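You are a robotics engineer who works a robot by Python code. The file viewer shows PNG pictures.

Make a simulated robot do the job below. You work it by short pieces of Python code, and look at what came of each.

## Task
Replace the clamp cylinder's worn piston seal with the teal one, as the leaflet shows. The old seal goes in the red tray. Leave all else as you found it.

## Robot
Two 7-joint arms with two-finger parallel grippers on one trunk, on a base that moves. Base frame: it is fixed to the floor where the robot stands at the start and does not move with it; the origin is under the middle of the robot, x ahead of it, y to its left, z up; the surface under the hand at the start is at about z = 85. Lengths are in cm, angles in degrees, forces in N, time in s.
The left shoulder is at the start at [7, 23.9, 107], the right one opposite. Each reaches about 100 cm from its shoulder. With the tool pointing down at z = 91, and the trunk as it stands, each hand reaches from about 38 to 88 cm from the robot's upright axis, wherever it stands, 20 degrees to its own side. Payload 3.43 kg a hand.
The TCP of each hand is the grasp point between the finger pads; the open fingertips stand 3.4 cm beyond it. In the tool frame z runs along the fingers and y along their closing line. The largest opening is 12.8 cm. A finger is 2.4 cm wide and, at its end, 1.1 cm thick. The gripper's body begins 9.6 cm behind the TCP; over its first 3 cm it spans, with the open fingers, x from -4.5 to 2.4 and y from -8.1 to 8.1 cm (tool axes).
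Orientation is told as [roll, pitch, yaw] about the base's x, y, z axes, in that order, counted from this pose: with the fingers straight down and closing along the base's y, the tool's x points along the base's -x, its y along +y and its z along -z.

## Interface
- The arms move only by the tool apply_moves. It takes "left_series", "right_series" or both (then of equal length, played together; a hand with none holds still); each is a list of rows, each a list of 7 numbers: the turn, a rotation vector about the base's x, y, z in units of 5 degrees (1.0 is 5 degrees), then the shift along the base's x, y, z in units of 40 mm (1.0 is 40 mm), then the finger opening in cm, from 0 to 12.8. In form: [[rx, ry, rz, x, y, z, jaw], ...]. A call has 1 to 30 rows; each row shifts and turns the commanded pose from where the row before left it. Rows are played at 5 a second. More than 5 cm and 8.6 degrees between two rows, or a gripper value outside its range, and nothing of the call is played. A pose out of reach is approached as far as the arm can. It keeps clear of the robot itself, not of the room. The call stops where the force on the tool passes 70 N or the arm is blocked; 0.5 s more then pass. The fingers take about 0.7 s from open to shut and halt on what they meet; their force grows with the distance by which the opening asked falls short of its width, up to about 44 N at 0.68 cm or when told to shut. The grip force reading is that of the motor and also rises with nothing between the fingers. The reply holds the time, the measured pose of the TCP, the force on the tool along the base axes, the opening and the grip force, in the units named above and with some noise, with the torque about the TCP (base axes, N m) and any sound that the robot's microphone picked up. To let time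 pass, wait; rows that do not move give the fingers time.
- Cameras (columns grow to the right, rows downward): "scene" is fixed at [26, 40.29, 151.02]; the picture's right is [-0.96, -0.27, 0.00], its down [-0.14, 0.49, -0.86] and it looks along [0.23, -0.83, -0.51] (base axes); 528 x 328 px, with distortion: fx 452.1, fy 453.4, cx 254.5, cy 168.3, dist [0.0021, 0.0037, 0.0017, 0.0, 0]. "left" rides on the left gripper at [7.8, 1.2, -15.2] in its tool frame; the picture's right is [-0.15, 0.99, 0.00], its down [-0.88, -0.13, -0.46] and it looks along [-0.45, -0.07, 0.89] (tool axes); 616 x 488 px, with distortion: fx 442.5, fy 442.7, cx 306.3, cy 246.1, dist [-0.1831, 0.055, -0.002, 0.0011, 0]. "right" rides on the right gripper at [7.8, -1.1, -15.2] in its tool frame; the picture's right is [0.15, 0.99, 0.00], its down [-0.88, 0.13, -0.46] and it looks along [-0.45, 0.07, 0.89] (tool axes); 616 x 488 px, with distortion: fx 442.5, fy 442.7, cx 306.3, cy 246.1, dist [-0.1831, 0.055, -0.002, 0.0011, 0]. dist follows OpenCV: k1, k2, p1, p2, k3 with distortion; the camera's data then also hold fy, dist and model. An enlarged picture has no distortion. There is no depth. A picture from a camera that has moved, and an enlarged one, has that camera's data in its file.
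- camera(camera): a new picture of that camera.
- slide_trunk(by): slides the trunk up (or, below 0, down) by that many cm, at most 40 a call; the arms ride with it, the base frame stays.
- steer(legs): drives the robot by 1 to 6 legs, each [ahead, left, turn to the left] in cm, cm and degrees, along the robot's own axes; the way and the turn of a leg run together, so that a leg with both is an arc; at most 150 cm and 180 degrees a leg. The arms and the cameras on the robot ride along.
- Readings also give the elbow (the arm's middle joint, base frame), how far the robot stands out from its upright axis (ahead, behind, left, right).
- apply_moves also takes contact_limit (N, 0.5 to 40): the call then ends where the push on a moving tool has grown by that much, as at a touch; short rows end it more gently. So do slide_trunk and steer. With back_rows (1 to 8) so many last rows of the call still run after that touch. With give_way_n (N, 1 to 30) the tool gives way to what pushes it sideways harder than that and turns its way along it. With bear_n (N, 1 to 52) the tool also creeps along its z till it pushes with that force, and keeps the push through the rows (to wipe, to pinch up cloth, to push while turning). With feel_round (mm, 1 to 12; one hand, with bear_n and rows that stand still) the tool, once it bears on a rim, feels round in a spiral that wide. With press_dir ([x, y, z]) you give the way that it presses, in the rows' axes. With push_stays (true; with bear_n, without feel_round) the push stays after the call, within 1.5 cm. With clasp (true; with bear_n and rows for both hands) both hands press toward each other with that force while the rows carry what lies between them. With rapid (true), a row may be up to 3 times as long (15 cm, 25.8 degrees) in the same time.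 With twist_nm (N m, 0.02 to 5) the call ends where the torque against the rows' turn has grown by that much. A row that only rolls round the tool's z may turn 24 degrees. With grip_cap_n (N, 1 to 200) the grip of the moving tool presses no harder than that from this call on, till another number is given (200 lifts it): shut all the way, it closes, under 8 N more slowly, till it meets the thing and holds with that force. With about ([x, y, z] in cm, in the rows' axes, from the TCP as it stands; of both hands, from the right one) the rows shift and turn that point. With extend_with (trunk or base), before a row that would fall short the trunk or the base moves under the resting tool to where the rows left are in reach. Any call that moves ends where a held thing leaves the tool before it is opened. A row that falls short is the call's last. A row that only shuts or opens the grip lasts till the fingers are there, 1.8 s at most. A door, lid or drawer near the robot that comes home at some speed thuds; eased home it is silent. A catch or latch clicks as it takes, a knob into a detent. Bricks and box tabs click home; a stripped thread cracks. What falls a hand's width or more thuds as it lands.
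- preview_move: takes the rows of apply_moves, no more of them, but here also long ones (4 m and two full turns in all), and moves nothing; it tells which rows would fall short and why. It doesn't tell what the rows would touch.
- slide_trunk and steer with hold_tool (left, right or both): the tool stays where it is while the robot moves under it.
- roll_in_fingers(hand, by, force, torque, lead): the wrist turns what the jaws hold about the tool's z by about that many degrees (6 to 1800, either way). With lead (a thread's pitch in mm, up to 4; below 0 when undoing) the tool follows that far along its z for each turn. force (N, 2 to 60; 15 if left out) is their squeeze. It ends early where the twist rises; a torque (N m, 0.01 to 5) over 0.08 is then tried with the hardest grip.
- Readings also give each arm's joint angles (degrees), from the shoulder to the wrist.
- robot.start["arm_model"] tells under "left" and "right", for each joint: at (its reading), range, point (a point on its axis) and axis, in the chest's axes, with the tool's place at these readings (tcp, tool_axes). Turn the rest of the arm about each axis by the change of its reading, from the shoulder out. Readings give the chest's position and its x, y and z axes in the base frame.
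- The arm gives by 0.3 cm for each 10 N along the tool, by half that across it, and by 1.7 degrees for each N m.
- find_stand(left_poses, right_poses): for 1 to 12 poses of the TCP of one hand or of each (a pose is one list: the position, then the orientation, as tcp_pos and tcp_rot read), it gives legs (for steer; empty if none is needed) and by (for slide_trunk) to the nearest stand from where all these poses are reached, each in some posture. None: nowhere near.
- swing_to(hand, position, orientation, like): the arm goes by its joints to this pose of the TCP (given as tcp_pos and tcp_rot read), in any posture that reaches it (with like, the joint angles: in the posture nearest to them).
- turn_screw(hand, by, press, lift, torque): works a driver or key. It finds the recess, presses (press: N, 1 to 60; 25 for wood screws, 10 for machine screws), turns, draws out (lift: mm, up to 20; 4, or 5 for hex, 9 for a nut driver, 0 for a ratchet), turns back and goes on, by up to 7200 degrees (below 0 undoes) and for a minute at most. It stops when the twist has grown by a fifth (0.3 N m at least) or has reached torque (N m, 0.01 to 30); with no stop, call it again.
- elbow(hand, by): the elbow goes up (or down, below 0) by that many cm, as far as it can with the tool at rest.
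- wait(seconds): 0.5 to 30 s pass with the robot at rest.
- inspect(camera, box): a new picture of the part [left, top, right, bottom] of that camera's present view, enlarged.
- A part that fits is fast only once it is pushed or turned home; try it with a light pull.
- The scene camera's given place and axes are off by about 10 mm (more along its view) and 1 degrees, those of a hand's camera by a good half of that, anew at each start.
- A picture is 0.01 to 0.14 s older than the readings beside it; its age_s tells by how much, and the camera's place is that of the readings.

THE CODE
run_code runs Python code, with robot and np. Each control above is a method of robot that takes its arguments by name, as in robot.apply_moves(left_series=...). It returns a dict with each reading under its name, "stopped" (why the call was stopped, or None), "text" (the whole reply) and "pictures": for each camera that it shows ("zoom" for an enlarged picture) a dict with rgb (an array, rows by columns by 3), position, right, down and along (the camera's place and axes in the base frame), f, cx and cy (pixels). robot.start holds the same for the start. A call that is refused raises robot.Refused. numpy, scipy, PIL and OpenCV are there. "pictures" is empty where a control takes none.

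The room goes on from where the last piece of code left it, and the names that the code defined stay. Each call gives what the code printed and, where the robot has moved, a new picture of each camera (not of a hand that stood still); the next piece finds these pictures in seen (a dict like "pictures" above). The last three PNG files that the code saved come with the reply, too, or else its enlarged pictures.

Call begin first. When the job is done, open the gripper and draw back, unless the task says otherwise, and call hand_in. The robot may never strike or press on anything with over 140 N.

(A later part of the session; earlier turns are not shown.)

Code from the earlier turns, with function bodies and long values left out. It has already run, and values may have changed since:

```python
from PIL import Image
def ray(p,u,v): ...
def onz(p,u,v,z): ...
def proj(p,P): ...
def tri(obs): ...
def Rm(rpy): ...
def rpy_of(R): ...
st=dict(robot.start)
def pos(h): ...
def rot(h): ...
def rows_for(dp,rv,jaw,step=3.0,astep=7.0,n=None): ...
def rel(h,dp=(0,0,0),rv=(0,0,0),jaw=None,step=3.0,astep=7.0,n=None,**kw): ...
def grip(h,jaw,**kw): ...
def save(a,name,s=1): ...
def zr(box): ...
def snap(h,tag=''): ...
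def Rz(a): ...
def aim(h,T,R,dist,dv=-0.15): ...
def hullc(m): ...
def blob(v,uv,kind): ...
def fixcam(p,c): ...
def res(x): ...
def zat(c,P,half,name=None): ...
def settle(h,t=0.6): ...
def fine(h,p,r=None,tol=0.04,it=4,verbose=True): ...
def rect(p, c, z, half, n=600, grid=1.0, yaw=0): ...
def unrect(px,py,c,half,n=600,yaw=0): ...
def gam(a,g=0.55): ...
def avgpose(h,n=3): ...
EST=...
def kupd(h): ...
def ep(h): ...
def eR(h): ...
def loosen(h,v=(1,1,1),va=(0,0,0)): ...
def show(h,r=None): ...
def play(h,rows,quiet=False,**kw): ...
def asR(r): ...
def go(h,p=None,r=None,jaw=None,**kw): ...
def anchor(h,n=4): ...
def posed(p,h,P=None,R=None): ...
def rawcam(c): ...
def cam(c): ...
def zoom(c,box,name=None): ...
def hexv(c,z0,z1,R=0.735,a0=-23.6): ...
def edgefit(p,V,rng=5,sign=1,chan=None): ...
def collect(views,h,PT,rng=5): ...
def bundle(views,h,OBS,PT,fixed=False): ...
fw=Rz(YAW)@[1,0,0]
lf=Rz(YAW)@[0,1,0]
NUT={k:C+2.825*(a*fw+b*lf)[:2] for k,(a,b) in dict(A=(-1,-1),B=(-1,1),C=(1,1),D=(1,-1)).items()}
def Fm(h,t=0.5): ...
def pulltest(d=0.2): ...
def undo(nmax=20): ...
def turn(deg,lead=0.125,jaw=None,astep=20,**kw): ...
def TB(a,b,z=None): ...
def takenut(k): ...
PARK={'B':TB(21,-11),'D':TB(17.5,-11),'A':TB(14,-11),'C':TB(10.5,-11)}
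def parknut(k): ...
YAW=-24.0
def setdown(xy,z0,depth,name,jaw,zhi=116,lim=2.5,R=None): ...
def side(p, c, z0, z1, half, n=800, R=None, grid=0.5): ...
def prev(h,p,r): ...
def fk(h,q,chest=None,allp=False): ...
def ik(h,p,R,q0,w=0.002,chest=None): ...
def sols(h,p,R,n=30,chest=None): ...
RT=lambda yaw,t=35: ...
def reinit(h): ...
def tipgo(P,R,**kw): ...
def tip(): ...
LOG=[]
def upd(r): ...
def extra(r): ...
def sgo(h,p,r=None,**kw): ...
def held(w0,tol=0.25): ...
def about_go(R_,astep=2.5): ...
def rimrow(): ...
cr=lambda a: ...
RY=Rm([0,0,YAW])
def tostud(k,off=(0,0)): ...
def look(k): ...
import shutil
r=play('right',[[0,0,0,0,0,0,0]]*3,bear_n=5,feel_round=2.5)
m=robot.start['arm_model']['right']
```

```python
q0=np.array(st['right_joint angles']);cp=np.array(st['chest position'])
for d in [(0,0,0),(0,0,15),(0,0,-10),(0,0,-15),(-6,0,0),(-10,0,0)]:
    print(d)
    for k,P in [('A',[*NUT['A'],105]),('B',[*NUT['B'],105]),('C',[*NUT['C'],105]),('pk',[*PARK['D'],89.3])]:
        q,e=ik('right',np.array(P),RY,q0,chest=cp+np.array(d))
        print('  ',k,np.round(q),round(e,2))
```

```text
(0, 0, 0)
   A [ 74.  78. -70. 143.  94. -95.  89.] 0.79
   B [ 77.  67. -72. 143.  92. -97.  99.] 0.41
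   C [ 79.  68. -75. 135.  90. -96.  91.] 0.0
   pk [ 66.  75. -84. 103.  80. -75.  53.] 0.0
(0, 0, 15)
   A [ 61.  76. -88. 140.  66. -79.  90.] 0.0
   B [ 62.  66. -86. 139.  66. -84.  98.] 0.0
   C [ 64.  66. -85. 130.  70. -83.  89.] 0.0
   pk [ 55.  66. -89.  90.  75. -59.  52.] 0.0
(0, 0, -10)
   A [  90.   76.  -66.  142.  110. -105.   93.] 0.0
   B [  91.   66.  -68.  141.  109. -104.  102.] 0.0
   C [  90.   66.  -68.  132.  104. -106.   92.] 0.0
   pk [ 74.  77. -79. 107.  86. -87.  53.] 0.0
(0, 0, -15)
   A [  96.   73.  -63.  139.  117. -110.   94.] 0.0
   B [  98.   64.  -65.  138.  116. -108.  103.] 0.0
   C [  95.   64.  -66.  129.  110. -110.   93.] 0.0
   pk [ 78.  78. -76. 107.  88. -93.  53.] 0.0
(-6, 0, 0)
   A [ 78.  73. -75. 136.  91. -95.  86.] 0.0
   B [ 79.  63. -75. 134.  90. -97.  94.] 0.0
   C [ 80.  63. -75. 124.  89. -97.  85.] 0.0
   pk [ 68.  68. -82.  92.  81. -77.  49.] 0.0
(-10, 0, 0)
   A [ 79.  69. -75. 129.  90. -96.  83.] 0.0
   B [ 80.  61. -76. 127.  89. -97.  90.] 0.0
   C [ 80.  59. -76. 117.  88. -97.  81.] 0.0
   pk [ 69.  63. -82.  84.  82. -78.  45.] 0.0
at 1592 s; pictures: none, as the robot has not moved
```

```python
r=upd(robot.slide_trunk(by=16));print(r['stopped'],st['chest position'])
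for h in ('left','right'):
    EST[h]['p']=EST[h]['p']+[0,0,16];loosen(h,(1,1,1),(1,1,1));kupd(h)
anchor('right',4)
sgo('right',[*NUT['B'],108],RY,quiet=True,step=1.5);anchor('right',4);held(1.21,0.1)
print(st['right_joint angles'],st['chest position'],st['right_elbow'])
look('B')
```

```text
None [0.51, -0.03, 143.53]
R est [ 37.79 -30.49 123.89] [ -0.04   0.15 -23.23] | p [ 37.91 -30.54 123.95] r [  0.    0.3 -23.2] F [-0.5, -0.2, -0.2] T [0.01, -0.01, 0.01] w 1.21 gf 44.5 
R est [ 37.46 -30.42 107.99] [  0.06   0.07 -24.04] | p [ 37.51 -30.48 108.01] r [ -0.2   0.1 -24.2] F [0.2, 0.4, -0.2] T [0.01, 0.02, 0.01] w 1.21 gf 44.1 
[64.1, 66.3, -84.4, 140.9, 69.3, -86.7, 98.8] [0.45, -0.05, 143.46] [25.29, -61.81, 134.78]
R est [ 37.46 -30.42 107.99] [  0.06   0.07 -24.04] | p [ 37.52 -30.46 108.02] r [ -0.2   0.  -24.2] F [0.2, 0.8, -0.5] T [0.01, 0.0, -0.02] w 1.21 gf 43.6
at 1603 s; pictures: scene, right, left, n1.png, n2.png
```

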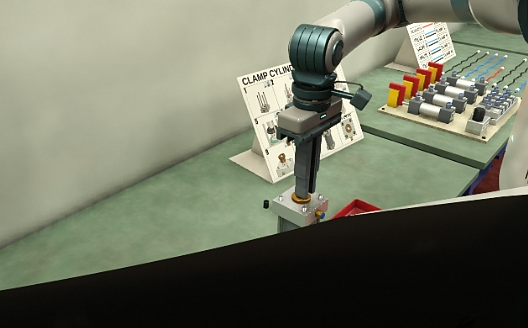

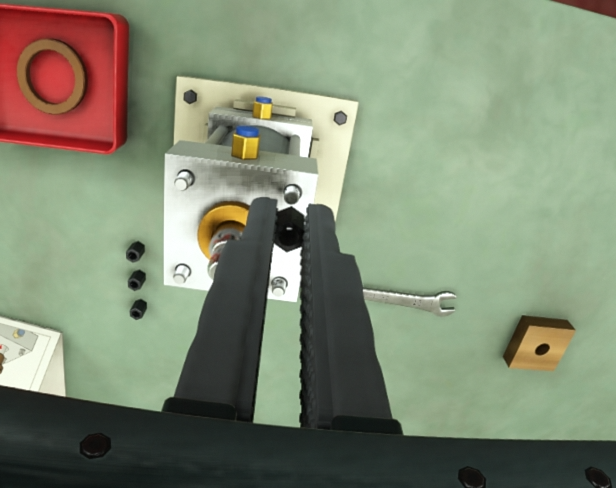

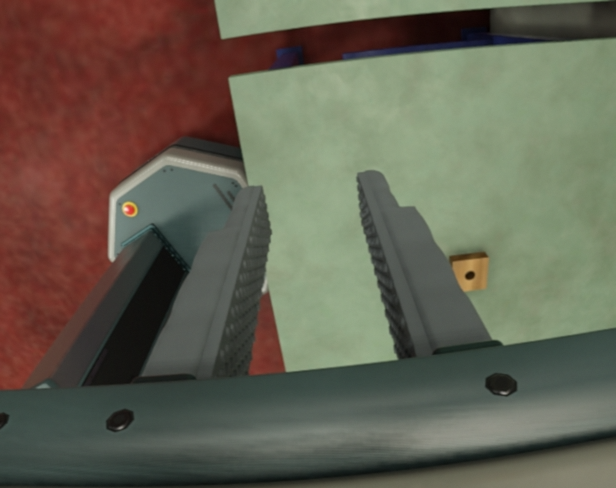

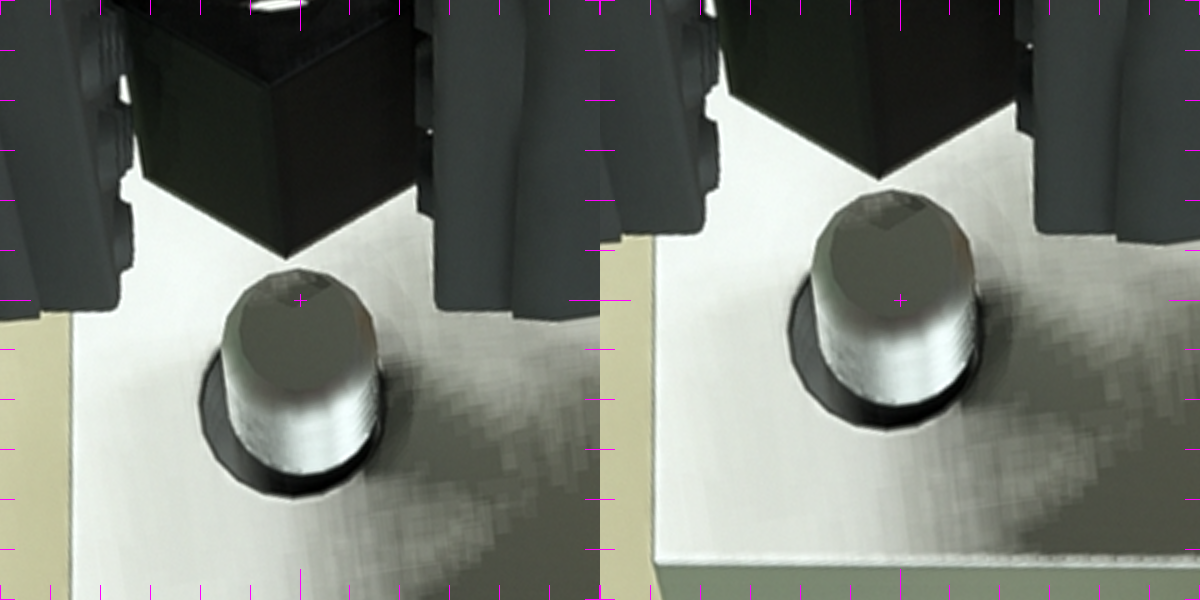

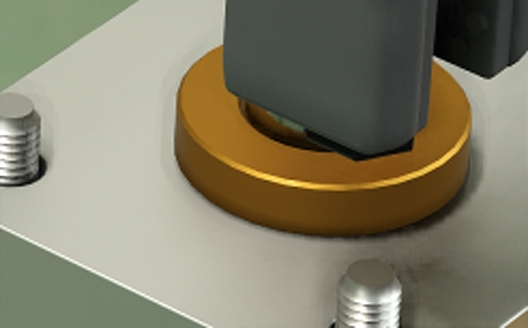

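```python
print(st['left_contact_force'],st['left_elbow'])
r=upd(robot.elbow(hand='left',by=-14));print(r['stopped'],st['left_elbow'])
rel('right',-0.21*fw+0.015*lf,quiet=True)
go('right',[*ep('right')[:2],106.4],step=0.6,quiet=True)
look('B');shutil.copy('n1.png','n0.png')
r=rel('right',(0,0,-1.1),step=0.07,contact_limit=3)
print(Fm('right',1.0),st['right_joint angles'])
look('B')
```

```text
[-0.7, 0.0, -0.4] [38.11, 53.07, 148.93]
None [40.15, 51.45, 141.27]
R est [ 37.3  -30.32 106.41] [  0.06   0.07 -24.04] | p [ 37.46 -30.23 106.51] r [ -0.2   0.  -24.2] F [-0.6, -0.1, -0.4] T [0.02, 0.0, 0.01] w 1.21 gf 43.9 
R est [ 37.3  -30.31 105.6 ] [  0.06   0.07 -24.04] | p [ 37.26 -30.3  105.6 ] r [ -0.2   0.  -24.2] F [-0.6, -1.4, -0.8] T [0.01, 0.02, -0.01] w 1.21 gf 44.0 STOP:stopped in row 14 (right hand): the force on the tool changed by as much as was asked; the commanded pose now 
(array([ 0.7, -1.1, -0.4]), array([-0.04,  0.  , -0.02])) [60.6, 65.5, -86.2, 139.3, 64.4, -84.5, 98.9]
R est [ 37.3  -30.31 105.6 ] [  0.06   0.07 -24.04] | p [ 37.26 -30.3  105.6 ] r [ -0.2   0.  -24.2] F [0.9, -1.1, -0.1] T [-0.03, -0.01, 0.01] w 1.21 gf 43.7
at 1612 s; pictures: scene, right, n0.png, n1.png, n2.png
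```

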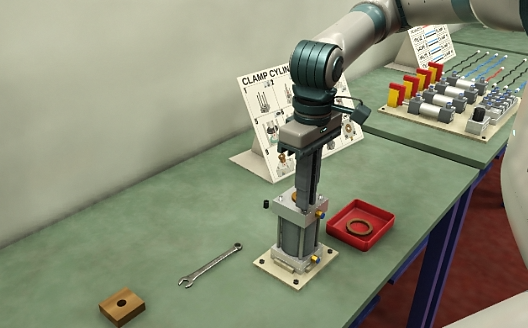

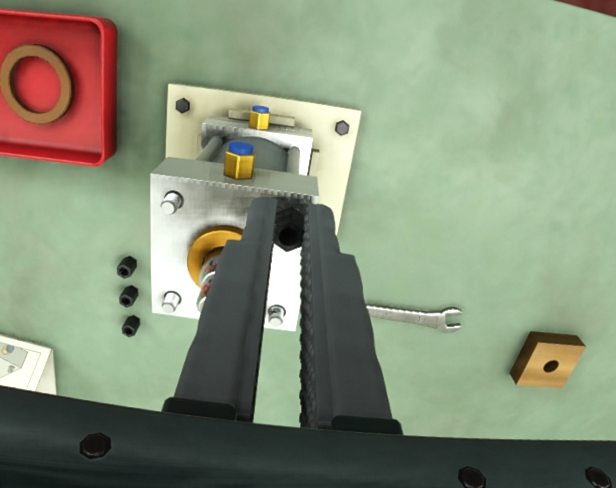

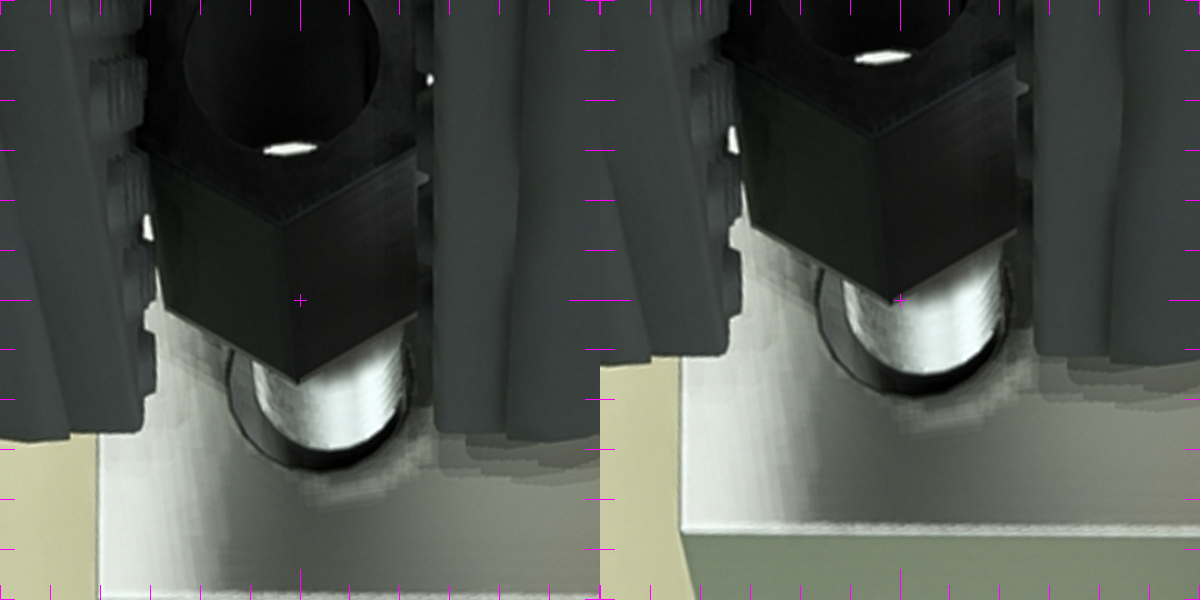

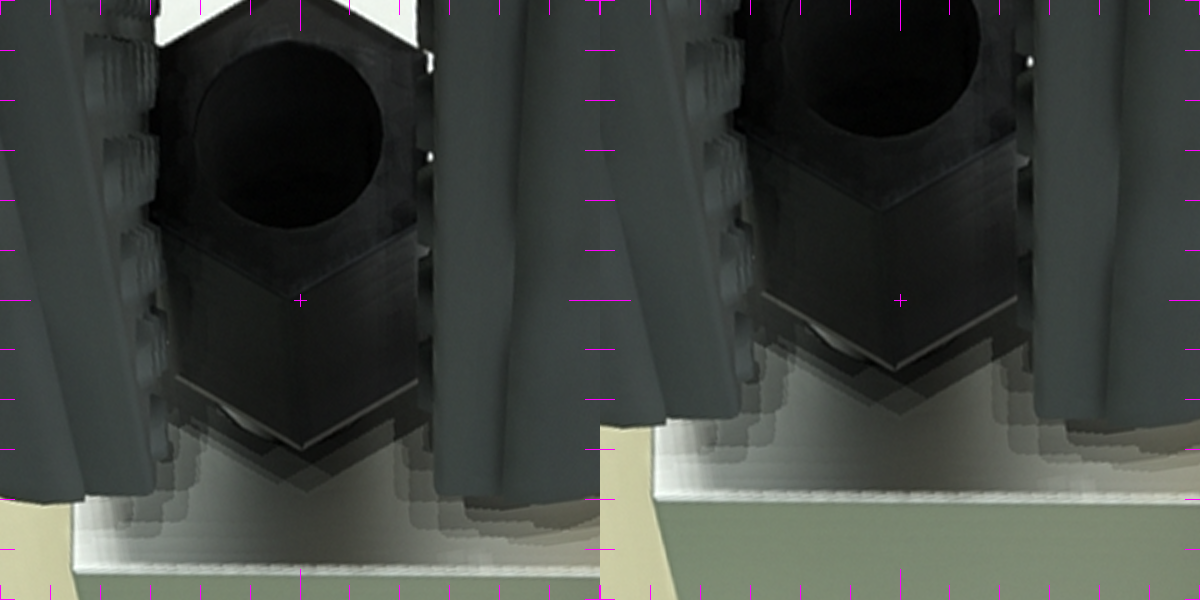

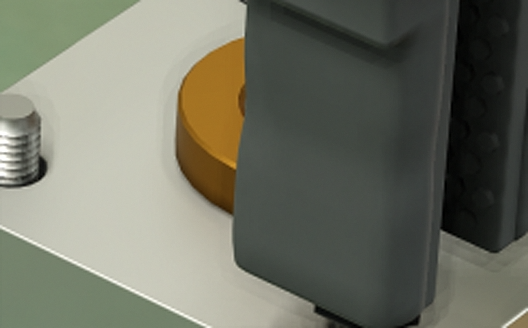

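```python
def stat(tag=''):
    F,T=Fm('right',0.6)
    print(tag,'est',ep('right'),'yaw %.0f'%rpy_of(eR('right'))[2],'p',pos('right'),'F',F,'T',T,'w',st['right_grip_width'],'j4',st['right_joint angles'][3],'STOP' if st.get('stopped') else '')
    return F,T
def sounds(n=6):
    for t,s,x,_ in LOG[-n:]:
        for l in x.split('\n'):
            if 'sound' in l.lower() or 'hear' in l.lower() or 'short' in l.lower() or 'microph' in l.lower(): print('   ',t,l[:200])
rel('right',(0,0,-0.1),quiet=True);stat('press')
r=turn(180,lead=0,astep=15);stat('back');sounds(2)
r=turn(-180,astep=15,twist_nm=0.25);print(r['stopped']);stat('fwd');sounds(2)
rel('right',(0,0,0.25),quiet=True);stat('pull')
rel('right',(0,0,-0.25),quiet=True);stat('down')
zat('scene',[*NUT['B'],101.5],18,'n2.png')
```

```text
press est [ 37.3  -30.31 105.5 ] yaw -24 p [ 37.26 -30.3  105.6 ] F [-2.1 -0.9  3.2] T [-0.03  0.02 -0.01] w 1.21 j4 139.2 
back est [ 37.29 -30.32 105.53] yaw 156 p [ 37.26 -30.37 105.59] F [-0.3 -1.4  0.6] T [-0.01 -0.02  0.02] w 1.21 j4 139.1 
None
fwd est [ 37.28 -30.33 105.47] yaw -24 p [ 37.19 -30.44 105.46] F [ 2.9 -0.3 -1. ] T [-0.01 -0.02  0.05] w 1.21 j4 139.1 
pull est [ 37.28 -30.33 105.72] yaw -24 p [ 37.2  -30.46 105.47] F [ 0.2  1.  -5.7] T [-0.14 -0.04  0.02] w 1.21 j4 139.1 
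down est [ 37.28 -30.33 105.47] yaw -24 p [ 37.19 -30.45 105.46] F [ 3.1 -2.7  2. ] T [-0.04 -0.02  0.02] w 1.21 j4 139.1
at 1623 s; pictures: scene, n2.png
```

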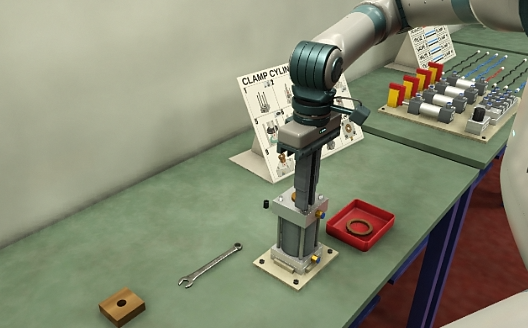

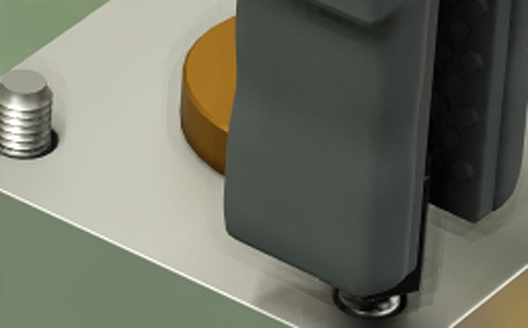

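```python
def yawnow():
    y=rpy_of(eR('right'))[2]
    return y+360 if y<-110 else y
def stroke(tw=0.15,deg=180,pre=None):
    grip('right',2.3,quiet=True)
    if pre is not None: rel('right',pre,quiet=True)
    turn(deg,lead=0,astep=22)
    grip('right',0,quiet=True)
    w=st['right_grip_width'];y0=yawnow()
    r=turn(-deg,astep=12,twist_nm=tw)
    s=r['stopped']
    F,T=Fm('right',0.5)
    print('w',w,'turned %.0f'%(yawnow()-y0),'est',ep('right'),'p',pos('right'),'F',F,'T',T,'w',st['right_grip_width'],(s or '')[:70]);sounds(4)
    return s
s=stroke(pre=0.05*fw)
for i in range(4):
    if s: break
    s=stroke()
zat('scene',[*NUT['B'],101.0],18,'n2.png')
```

```text
w 1.21 turned -180 est [ 37.31 -30.34 105.33] p [ 37.4  -30.32 105.4 ] F [3.  0.5 0. ] T [ 0.   -0.03  0.04] w 1.21 
w 1.22 turned -180 est [ 37.3  -30.35 105.29] p [ 37.27 -30.38 105.46] F [1.8 0.1 2.3] T [ 0.02 -0.05  0.  ] w 1.22 
w 1.21 turned -180 est [ 37.3  -30.34 105.26] p [ 37.29 -30.32 105.37] F [-1.5  2.7  0.5] T [-0.03  0.03  0.  ] w 1.21 
w 1.2 turned -180 est [ 37.32 -30.34 105.22] p [ 37.36 -30.33 105.34] F [-0.3  0.2 -0.3] T [-0.01 -0.01 -0.03] w 1.2 
w 1.19 turned -180 est [ 37.32 -30.34 105.19] p [ 37.4  -30.33 105.43] F [ 3.6  0.4 -0.1] T [ 0.03 -0.01  0.01] w 1.19
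at 1663 s; pictures: scene, n2.png
```

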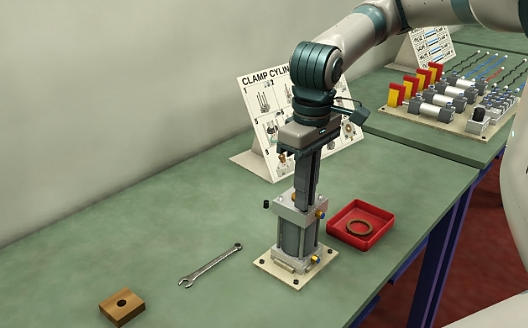

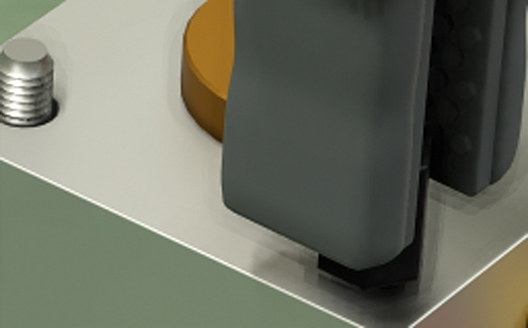

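```python
for i in range(5):
    s=stroke(tw=0.15)
    if s: break
zat('scene',[*NUT['B'],101.0],18,'n2.png')
```

```text
w 1.19 turned -180 est [ 37.32 -30.34 105.18] p [ 37.33 -30.37 105.45] F [-0.2 -0.5  0. ] T [-0.03 -0.05  0.01] w 1.19 
w 1.2 turned -180 est [ 37.32 -30.35 105.15] p [ 37.27 -30.41 105.38] F [-3.5 -0.4  1.8] T [-0.07  0.05  0.04] w 1.2 
  >> stopped in row 3 (right hand): the torque grew by the amount asked; the commanded pose is now the measured one
w 1.19 turned -26 est [ 37.31 -30.36 105.18] p [ 37.32 -30.43 105.39] F [-1.1 -0.1 -0.2] T [-0.06 -0.02 -0.02] w 1.19 stopped in row 3 (right hand): the torque grew by the amount asked; th
at 1685 s; pictures: scene, right, n2.png
```

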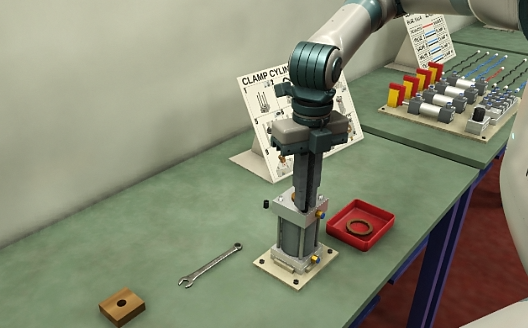

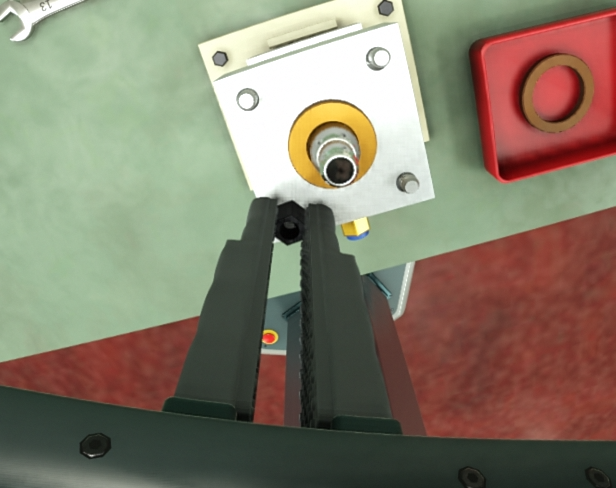

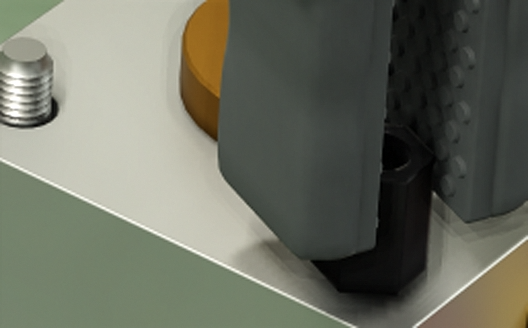

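```python
grip('right',2.3,quiet=True)
loosen('right',(0.01,0.01,0.1));kupd('right')
rel('right',(0,0,105.05-pos('right')[2]),quiet=True)
grip('right',0,quiet=True);stat('grip')
for i in range(8):
    r=turn(-2,lead=0);F,T=stat('%d %.1f'%(i,st['right_tcp_rot'][2]));sounds(2)
    if T[2]>0.3 or st['right_grip_width']>1.3: break
```

```text
grip est [ 37.39 -30.4  104.98] yaw 131 p [ 37.44 -30.41 104.94] F [-0.8 -0.8 -0.2] T [ 0.   -0.08 -0.01] w 1.2 j4 138.7 
0 129.2 est [ 37.39 -30.4  104.98] yaw 129 p [ 37.44 -30.41 104.94] F [ 1.2 -0.9  0.6] T [ 0.   -0.01  0.04] w 1.2 j4 138.7 
1 127.4 est [ 37.39 -30.4  104.98] yaw 127 p [ 37.44 -30.41 104.94] F [-0.4 -0.5  0.8] T [0.01 0.01 0.04] w 1.2 j4 138.7 
2 125.4 est [ 37.39 -30.4  104.98] yaw 125 p [ 37.44 -30.41 104.94] F [0.5 0.2 0.3] T [ 0.   -0.04  0.05] w 1.2 j4 138.7 
3 123.5 est [ 37.39 -30.4  104.98] yaw 123 p [ 37.44 -30.41 104.94] F [ 0.4 -0.7 -0.8] T [-0.01 -0.01  0.02] w 1.2 j4 138.7 
4 121.0 est [ 37.39 -30.4  104.98] yaw 121 p [ 37.45 -30.41 104.94] F [ 0.9  0.6 -3.7] T [ 0.02 -0.03  0.05] w 1.2 j4 138.8 
5 119.4 est [ 37.39 -30.4  104.98] yaw 119 p [ 37.44 -30.41 104.94] F [ 3.1  0.2 -0.3] T [0.05 0.01 0.03] w 1.2 j4 138.8 
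6 117.3 est [ 37.39 -30.4  104.98] yaw 117 p [ 37.42 -30.39 104.94] F [ 3.  -0.8 -1.3] T [-0.04 -0.07  0.05] w 1.2 j4 139.1 
7 115.4 est [ 37.39 -30.4  104.98] yaw 115 p [ 37.42 -30.4  104.94] F [2.9 0.1 0. ] T [ 0.04 -0.02  0.12] w 1.2 j4 139.0
at 1698 s; pictures: scene, right
```

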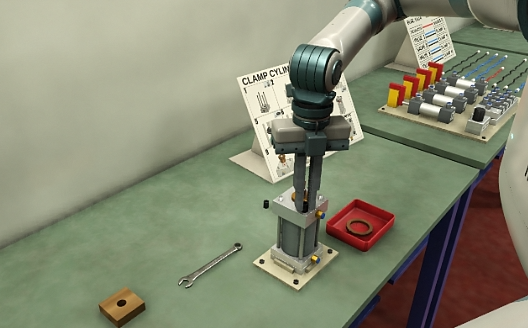

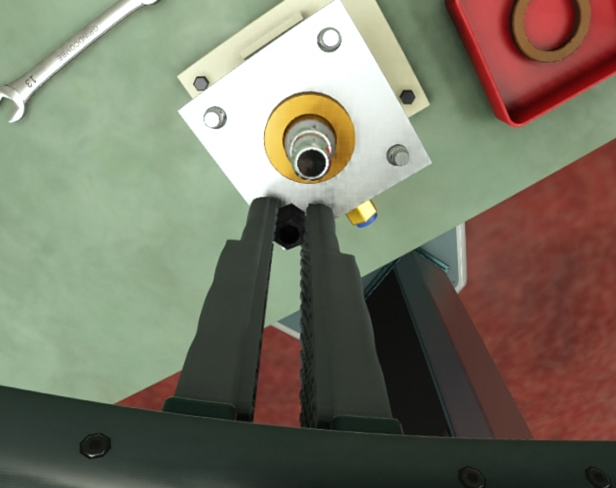

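```python
def creep(step=3,n=20,lim=0.3,wl=1.33):
    for i in range(n):
        r=turn(-step,lead=0);F,T=Fm('right',0.5)
        print('cmd %.1f meas %.1f'%(yawnow(),st['right_tcp_rot'][2]),'F',F,'T',T,'w',st['right_grip_width']);sounds(2)
        if T[2]>lim or st['right_grip_width']>wl or yawnow()<-80: break
    return T[2]
creep()
zat('scene',[*NUT['B'],101.0],18,'n2.png')
```

```text
cmd 112.0 meas 112.0 F [ 3.1 -0.2  0. ] T [ 0.01 -0.01  0.02] w 1.2
cmd 109.0 meas 109.1 F [ 1.8 -0.3  0.2] T [-0.02 -0.02  0.1 ] w 1.2
cmd 106.0 meas 105.9 F [0.1 0.4 0.3] T [-0.03 -0.03  0.05] w 1.2
cmd 103.1 meas 103.2 F [-1.  -0.5  0. ] T [-0.04 -0.03  0.07] w 1.2
cmd 100.1 meas 100.0 F [-0.3 -0.5 -0.4] T [-0.01 -0.07  0.11] w 1.2
cmd 97.1 meas 97.1 F [-1.5 -0.5 -0.5] T [-0.02 -0.01  0.1 ] w 1.2
cmd 94.1 meas 94.3 F [ 1.   3.3 -0.9] T [-0.03 -0.06  0.1 ] w 1.2
cmd 91.1 meas 91.2 F [ 0.8 -0.3 -0.6] T [-0.04 -0.07  0.09] w 1.2
cmd 88.1 meas 88.1 F [-0.6  2.7 -0.6] T [ 0.01 -0.06  0.12] w 1.2
cmd 85.1 meas 85.2 F [ 1.   0.3 -0.2] T [-0.04 -0.02  0.08] w 1.2
cmd 82.1 meas 82.4 F [ 3.1 -0.1 -0.9] T [-0.01 -0.03  0.09] w 1.21
cmd 79.1 meas 79.0 F [ 2.2  2.7 -2.9] T [0.15 0.01 0.12] w 1.21
cmd 76.2 meas 76.1 F [ 3.6  0.4 -0.2] T [ 0.02 -0.05  0.08] w 1.21
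cmd 73.2 meas 73.1 F [ 3.   1.7 -2.9] T [ 0.03 -0.2   0.15] w 1.21
cmd 70.2 meas 70.1 F [ 2.9  1.2 -4.3] T [ 0.05 -0.16  0.13] w 1.21
cmd 67.2 meas 66.9 F [ 2.7  1.6 -3.9] T [ 0.06 -0.02  0.14] w 1.21
cmd 64.2 meas 63.9 F [ 1.  -0.3 -4.5] T [0.08 0.02 0.13] w 1.21
cmd 61.2 meas 61.0 F [ 0.3  0.2 -2.9] T [ 0.05 -0.06  0.14] w 1.21
cmd 58.2 meas 57.9 F [ 0.5  0.9 -3.8] T [-0.01 -0.06  0.15] w 1.21
cmd 55.2 meas 54.8 F [2.1 1.2 0. ] T [ 0.04 -0.08  0.13] w 1.21
at 1721 s; pictures: scene, right, n2.png
```

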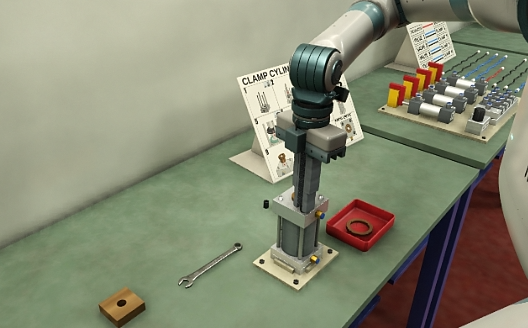

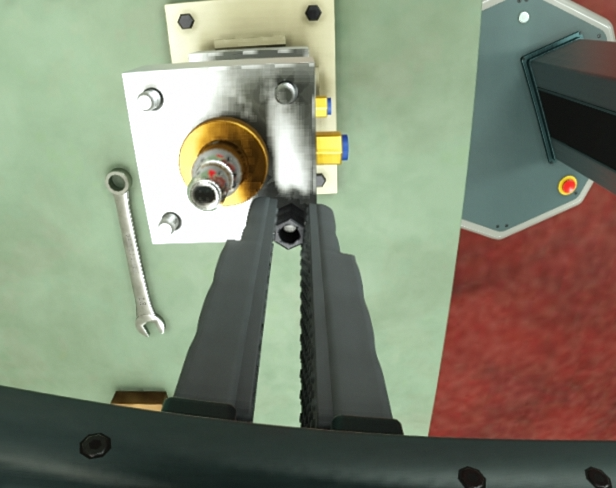

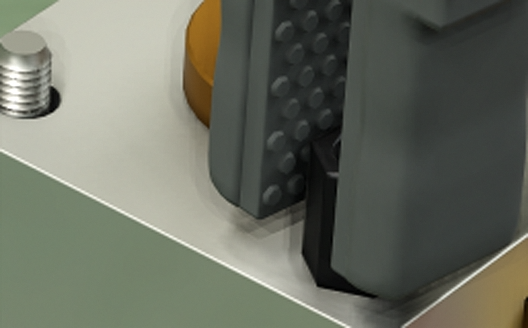

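```python
creep(step=5,n=16,lim=0.3)
zat('scene',[*NUT['B'],101.0],18,'n2.png')
```

```text
cmd 50.2 meas 50.1 F [ 3.7 -0.9  0.7] T [-0.04 -0.05  0.14] w 1.22
cmd 45.2 meas 45.1 F [ 5.8 -0.8 -0.1] T [-0.03 -0.09  0.17] w 1.22
cmd 40.2 meas 40.1 F [ 3.5  0.6 -3. ] T [-0.06 -0.06  0.18] w 1.24
cmd 35.2 meas 34.9 F [ 3.2 -0.1 -2.9] T [-0.1  -0.09  0.15] w 1.23
cmd 30.2 meas 30.0 F [ 3.5 -0.6 -2.1] T [-0.06 -0.03  0.19] w 1.24
cmd 25.2 meas 25.4 F [ 1.2  0.1 -2.9] T [-0.05 -0.06  0.16] w 1.24
cmd 20.2 meas 20.3 F [ 3.3  0.8 -2.8] T [-0.07 -0.08  0.21] w 1.24
cmd 15.2 meas 14.9 F [ 1.7  0.8 -3.6] T [-0.03 -0.05  0.18] w 1.23
cmd 10.2 meas 10.4 F [ 1.4  0.9 -3.8] T [-0.06 -0.03  0.16] w 1.28
cmd 5.2 meas 5.1 F [ 0.2 -1.6  0.2] T [-0.06  0.    0.16] w 1.31
cmd 0.2 meas 0.0 F [ 0.1 -0.8 -0.3] T [-0.02 -0.05  0.13] w 1.34
at 1735 s; pictures: scene, right, n2.png
```

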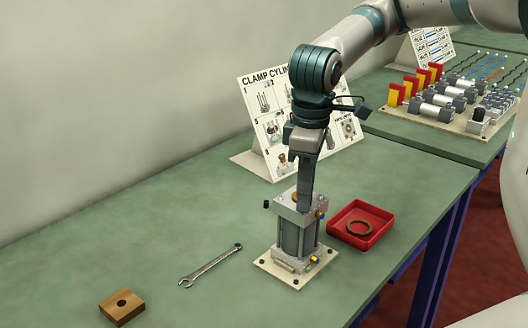

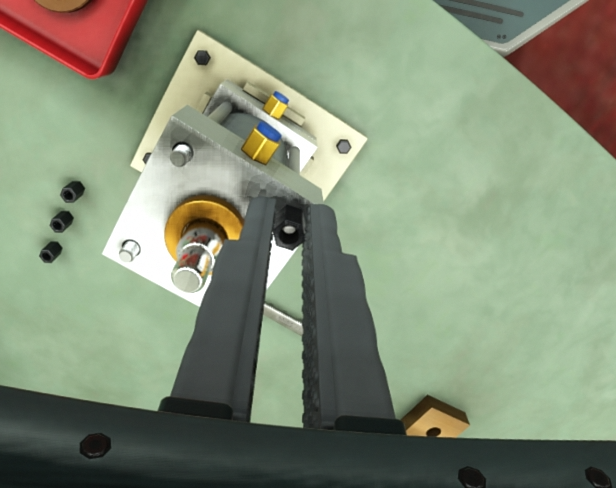

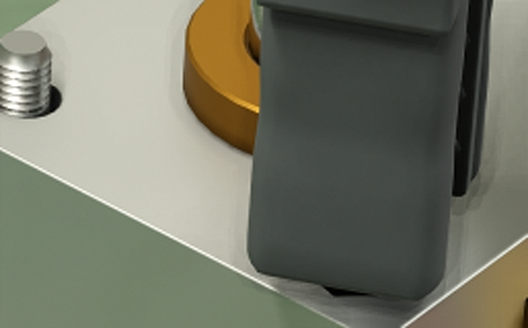

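```python
grip('right',2.3,quiet=True)
rel('right',(0,0,3),step=1,quiet=True)
go('right',[*NUT['B'],108],RY,quiet=True);anchor('right',2)
p=zat('right',[*NUT['B'],102],70)
Image.fromarray(gam(rect(p,NUT['B'],102.65,1.5,grid=0.25,yaw=YAW))).save('n1.png')
sgo('right',[*NUT['B'],113],RY,quiet=True)
sgo('right',[*PARK['D'],113],RY,jaw=2.6,quiet=True)
zat('scene',[*NUT['B'],101.5],20,'n2.png')
zoom('scene',[300,95,370,165],'n0.png')
```

```text
R est [ 37.4  -30.38 108.01] [ -0.02   0.06 -24.06] | p [ 37.34 -30.41 108.02] r [ -0.1   0.4 -24.2] F [0.0, -0.8, -0.4] T [-0.01, -0.02, -0.04] w 2.33 gf 0.0
at 1744 s; pictures: scene, right, n1.png, n2.png, n0.png
```

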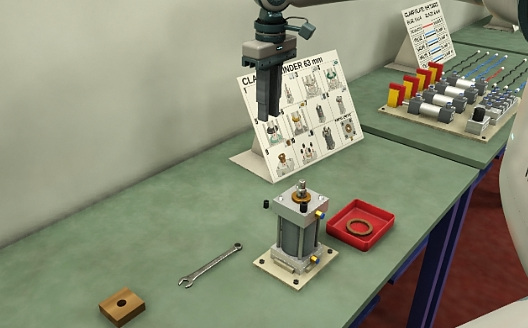

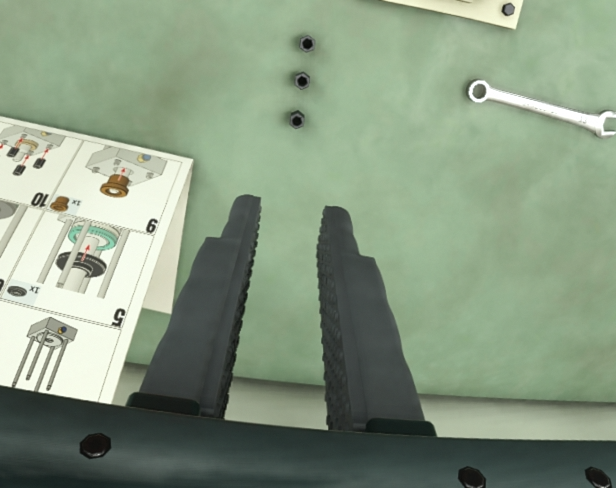

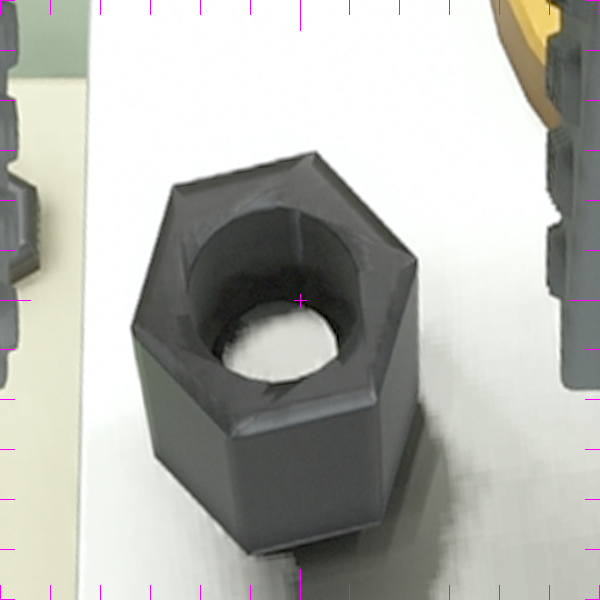

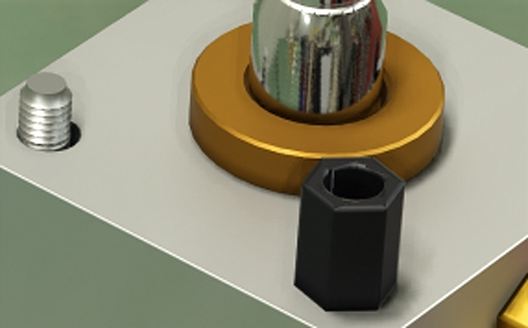

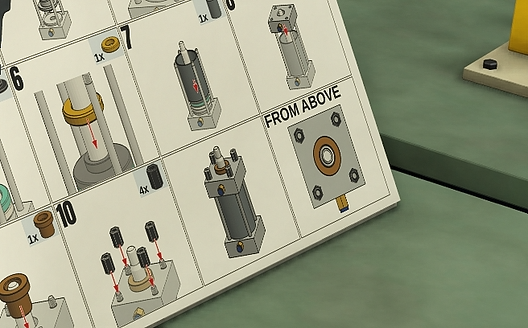

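```python
def overnut(k):
    sgo('right',[*PARK[k],max(ep('right')[2],100)],RY,jaw=2.6,quiet=True)
    sgo('right',[*PARK[k],94],RY,quiet=True,step=2);anchor('right',2)
    sgo('right',[*PARK[k],91.2],RY,quiet=True,step=1)
    settle('right')
    p=zat('right',[*PARK[k],87],80)
    Image.fromarray(gam(rect(p,ep('right'),87.0,1.5,grid=0.25,yaw=YAW))).save('n1.png')
overnut('D')
```

```text
R est [ 50.29 -51.36  94.  ] [ -0.04   0.04 -24.06] | p [ 50.42 -51.36  94.06] r [ -0.1   0.2 -24.1] F [-0.2, -0.4, -0.6] T [0.0, -0.02, 0.0] w 2.64 gf 0.1 
R est [ 50.26 -51.37  91.2 ] [  0.   0. -24.] | p [ 50.4  -51.43  91.19] r [ -0.1   0.2 -24.2] F [0.1, 0.1, 0.1] T [0.01, -0.01, 0.03] w 2.64 gf 0.1
at 1750 s; pictures: scene, right, n1.png
```

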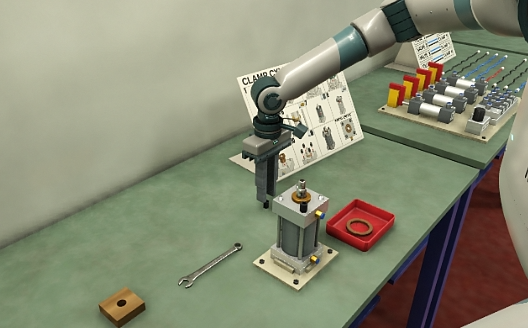

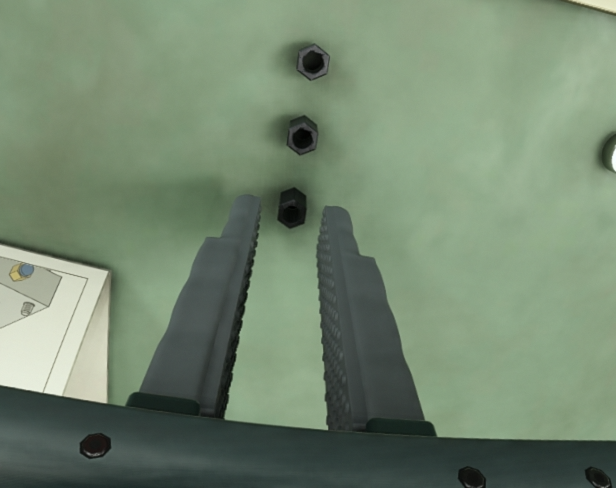

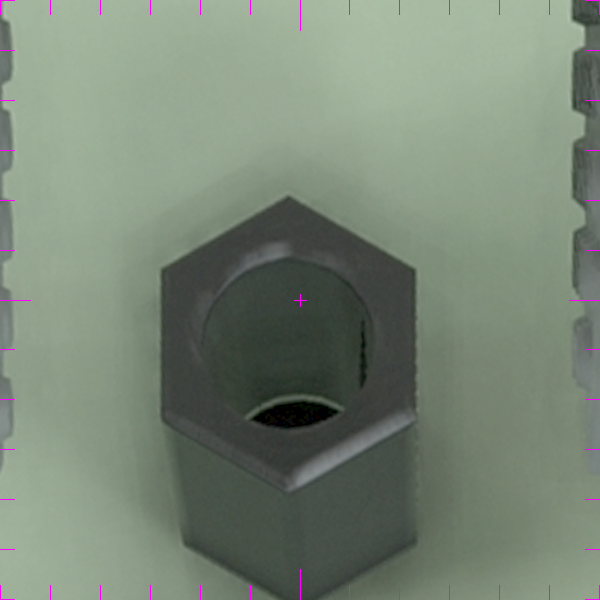

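```python
def picknut(dfw,dlf):
    rel('right',dfw*fw+dlf*lf,quiet=True)
    r=go('right',[*ep('right')[:2],89.35],RY,step=0.3,contact_limit=4,quiet=True);assert not r['stopped']
    grip('right',0,grip_cap_n=25,quiet=True)
    rel('right',(0,0,3),step=1,grip_cap_n=200,quiet=True);settle('right');held(1.21,0.08)
    p=zat('right',ep('right')-[0,0,2.35],70)
    Image.fromarray(gam(rect(p,ep('right'),ep('right')[2]-2.35,1.5,grid=0.25,yaw=YAW))).save('n0.png')
picknut(-0.19,0.06)
tostud('D',(0,0))
```

```text
R est [ 50.1  -51.25  92.36] [  0.03  -0.   -24.04] | p [ 50.01 -51.36  92.46] r [  0.3   0.  -24.4] F [0.4, -0.7, 0.2] T [0.0, 0.02, -0.01] w 1.17 gf 43.8 
R est [ 40.25 -37.82 108.02] [  0.03  -0.03 -24.07] | p [ 40.2  -37.84 108.13] r [  0.   -0.2 -24.2] F [-0.8, -0.7, -0.3] T [0.02, -0.01, -0.01] w 1.17 gf 44.2 
R est [ 40.25 -37.82 108.02] [  0.03  -0.03 -24.07] | p [ 40.18 -37.84 108.11] r [  0.   -0.1 -24.2] F [-0.2, 0.1, 1.6] T [-0.02, 0.0, -0.02] w 1.17 gf 43.9
at 1763 s; pictures: scene, right, n0.png, n1.png, n2.png
```

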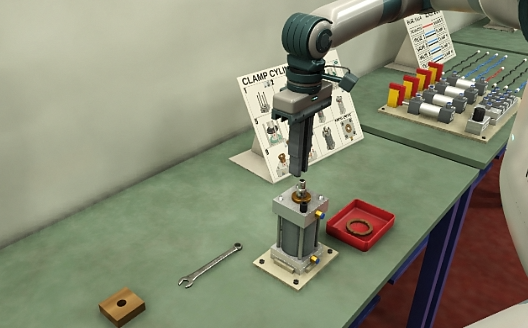

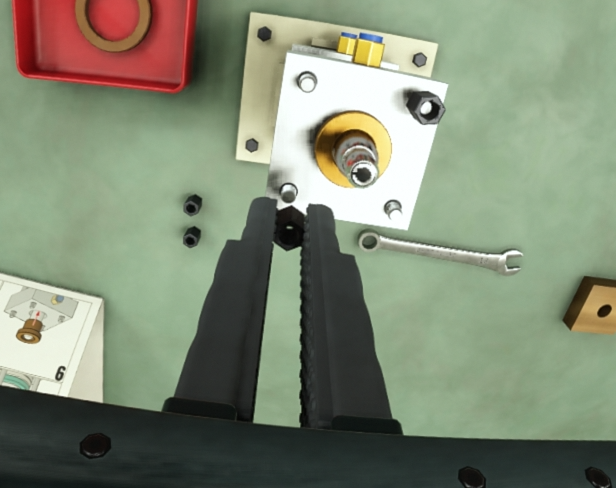

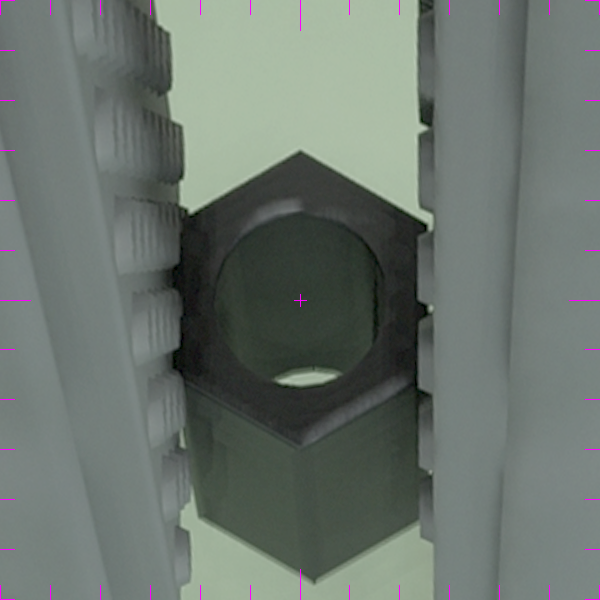

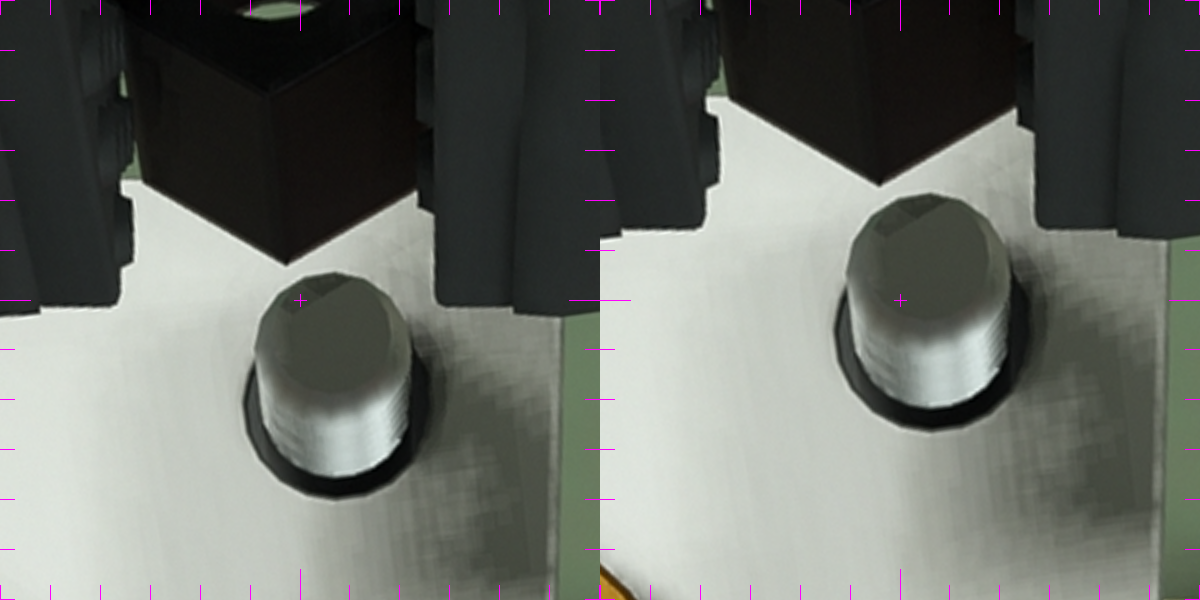

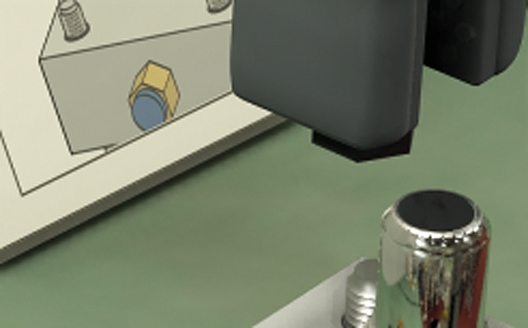

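```python
def ontostud(k,dfw,dlf):
    rel('right',dfw*fw+dlf*lf,quiet=True)
    go('right',[*ep('right')[:2],106.4],step=0.6,quiet=True)
    look(k);shutil.copy('n1.png','n0.png')
    r=rel('right',(0,0,-1.1),step=0.07,contact_limit=3)
    print(Fm('right',1.0),st['right_joint angles'])
    look(k)
ontostud('D',-0.14,-0.16)
```

```text
R est [ 40.07 -37.91 106.41] [  0.03  -0.03 -24.07] | p [ 40.13 -37.89 106.51] r [  0.   -0.1 -24.2] F [-0.3, -0.4, -0.1] T [-0.03, -0.01, 0.0] w 1.17 gf 44.3 
R est [ 40.07 -37.91 106.  ] [  0.03  -0.03 -24.07] | p [ 40.07 -37.87 106.  ] r [  0.   -0.1 -24.2] F [0.4, 0.6, -0.3] T [-0.01, 0.01, 0.02] w 1.17 gf 43.9 STOP:stopped in row 11 (right hand): the force on the tool changed by as much as was asked; the commanded pose now 
(array([-1. , -0.6, -0.4]), array([-0.01,  0.02,  0.01])) [60.7, 74.4, -82.8, 132.0, 69.6, -79.7, 83.2]
R est [ 40.07 -37.91 106.  ] [  0.03  -0.03 -24.07] | p [ 40.07 -37.87 106.02] r [  0.   -0.1 -24.2] F [-1.0, 0.2, -0.7] T [-0.02, 0.01, 0.01] w 1.17 gf 43.7
at 1770 s; pictures: scene, right, n0.png, n1.png, n2.png
```

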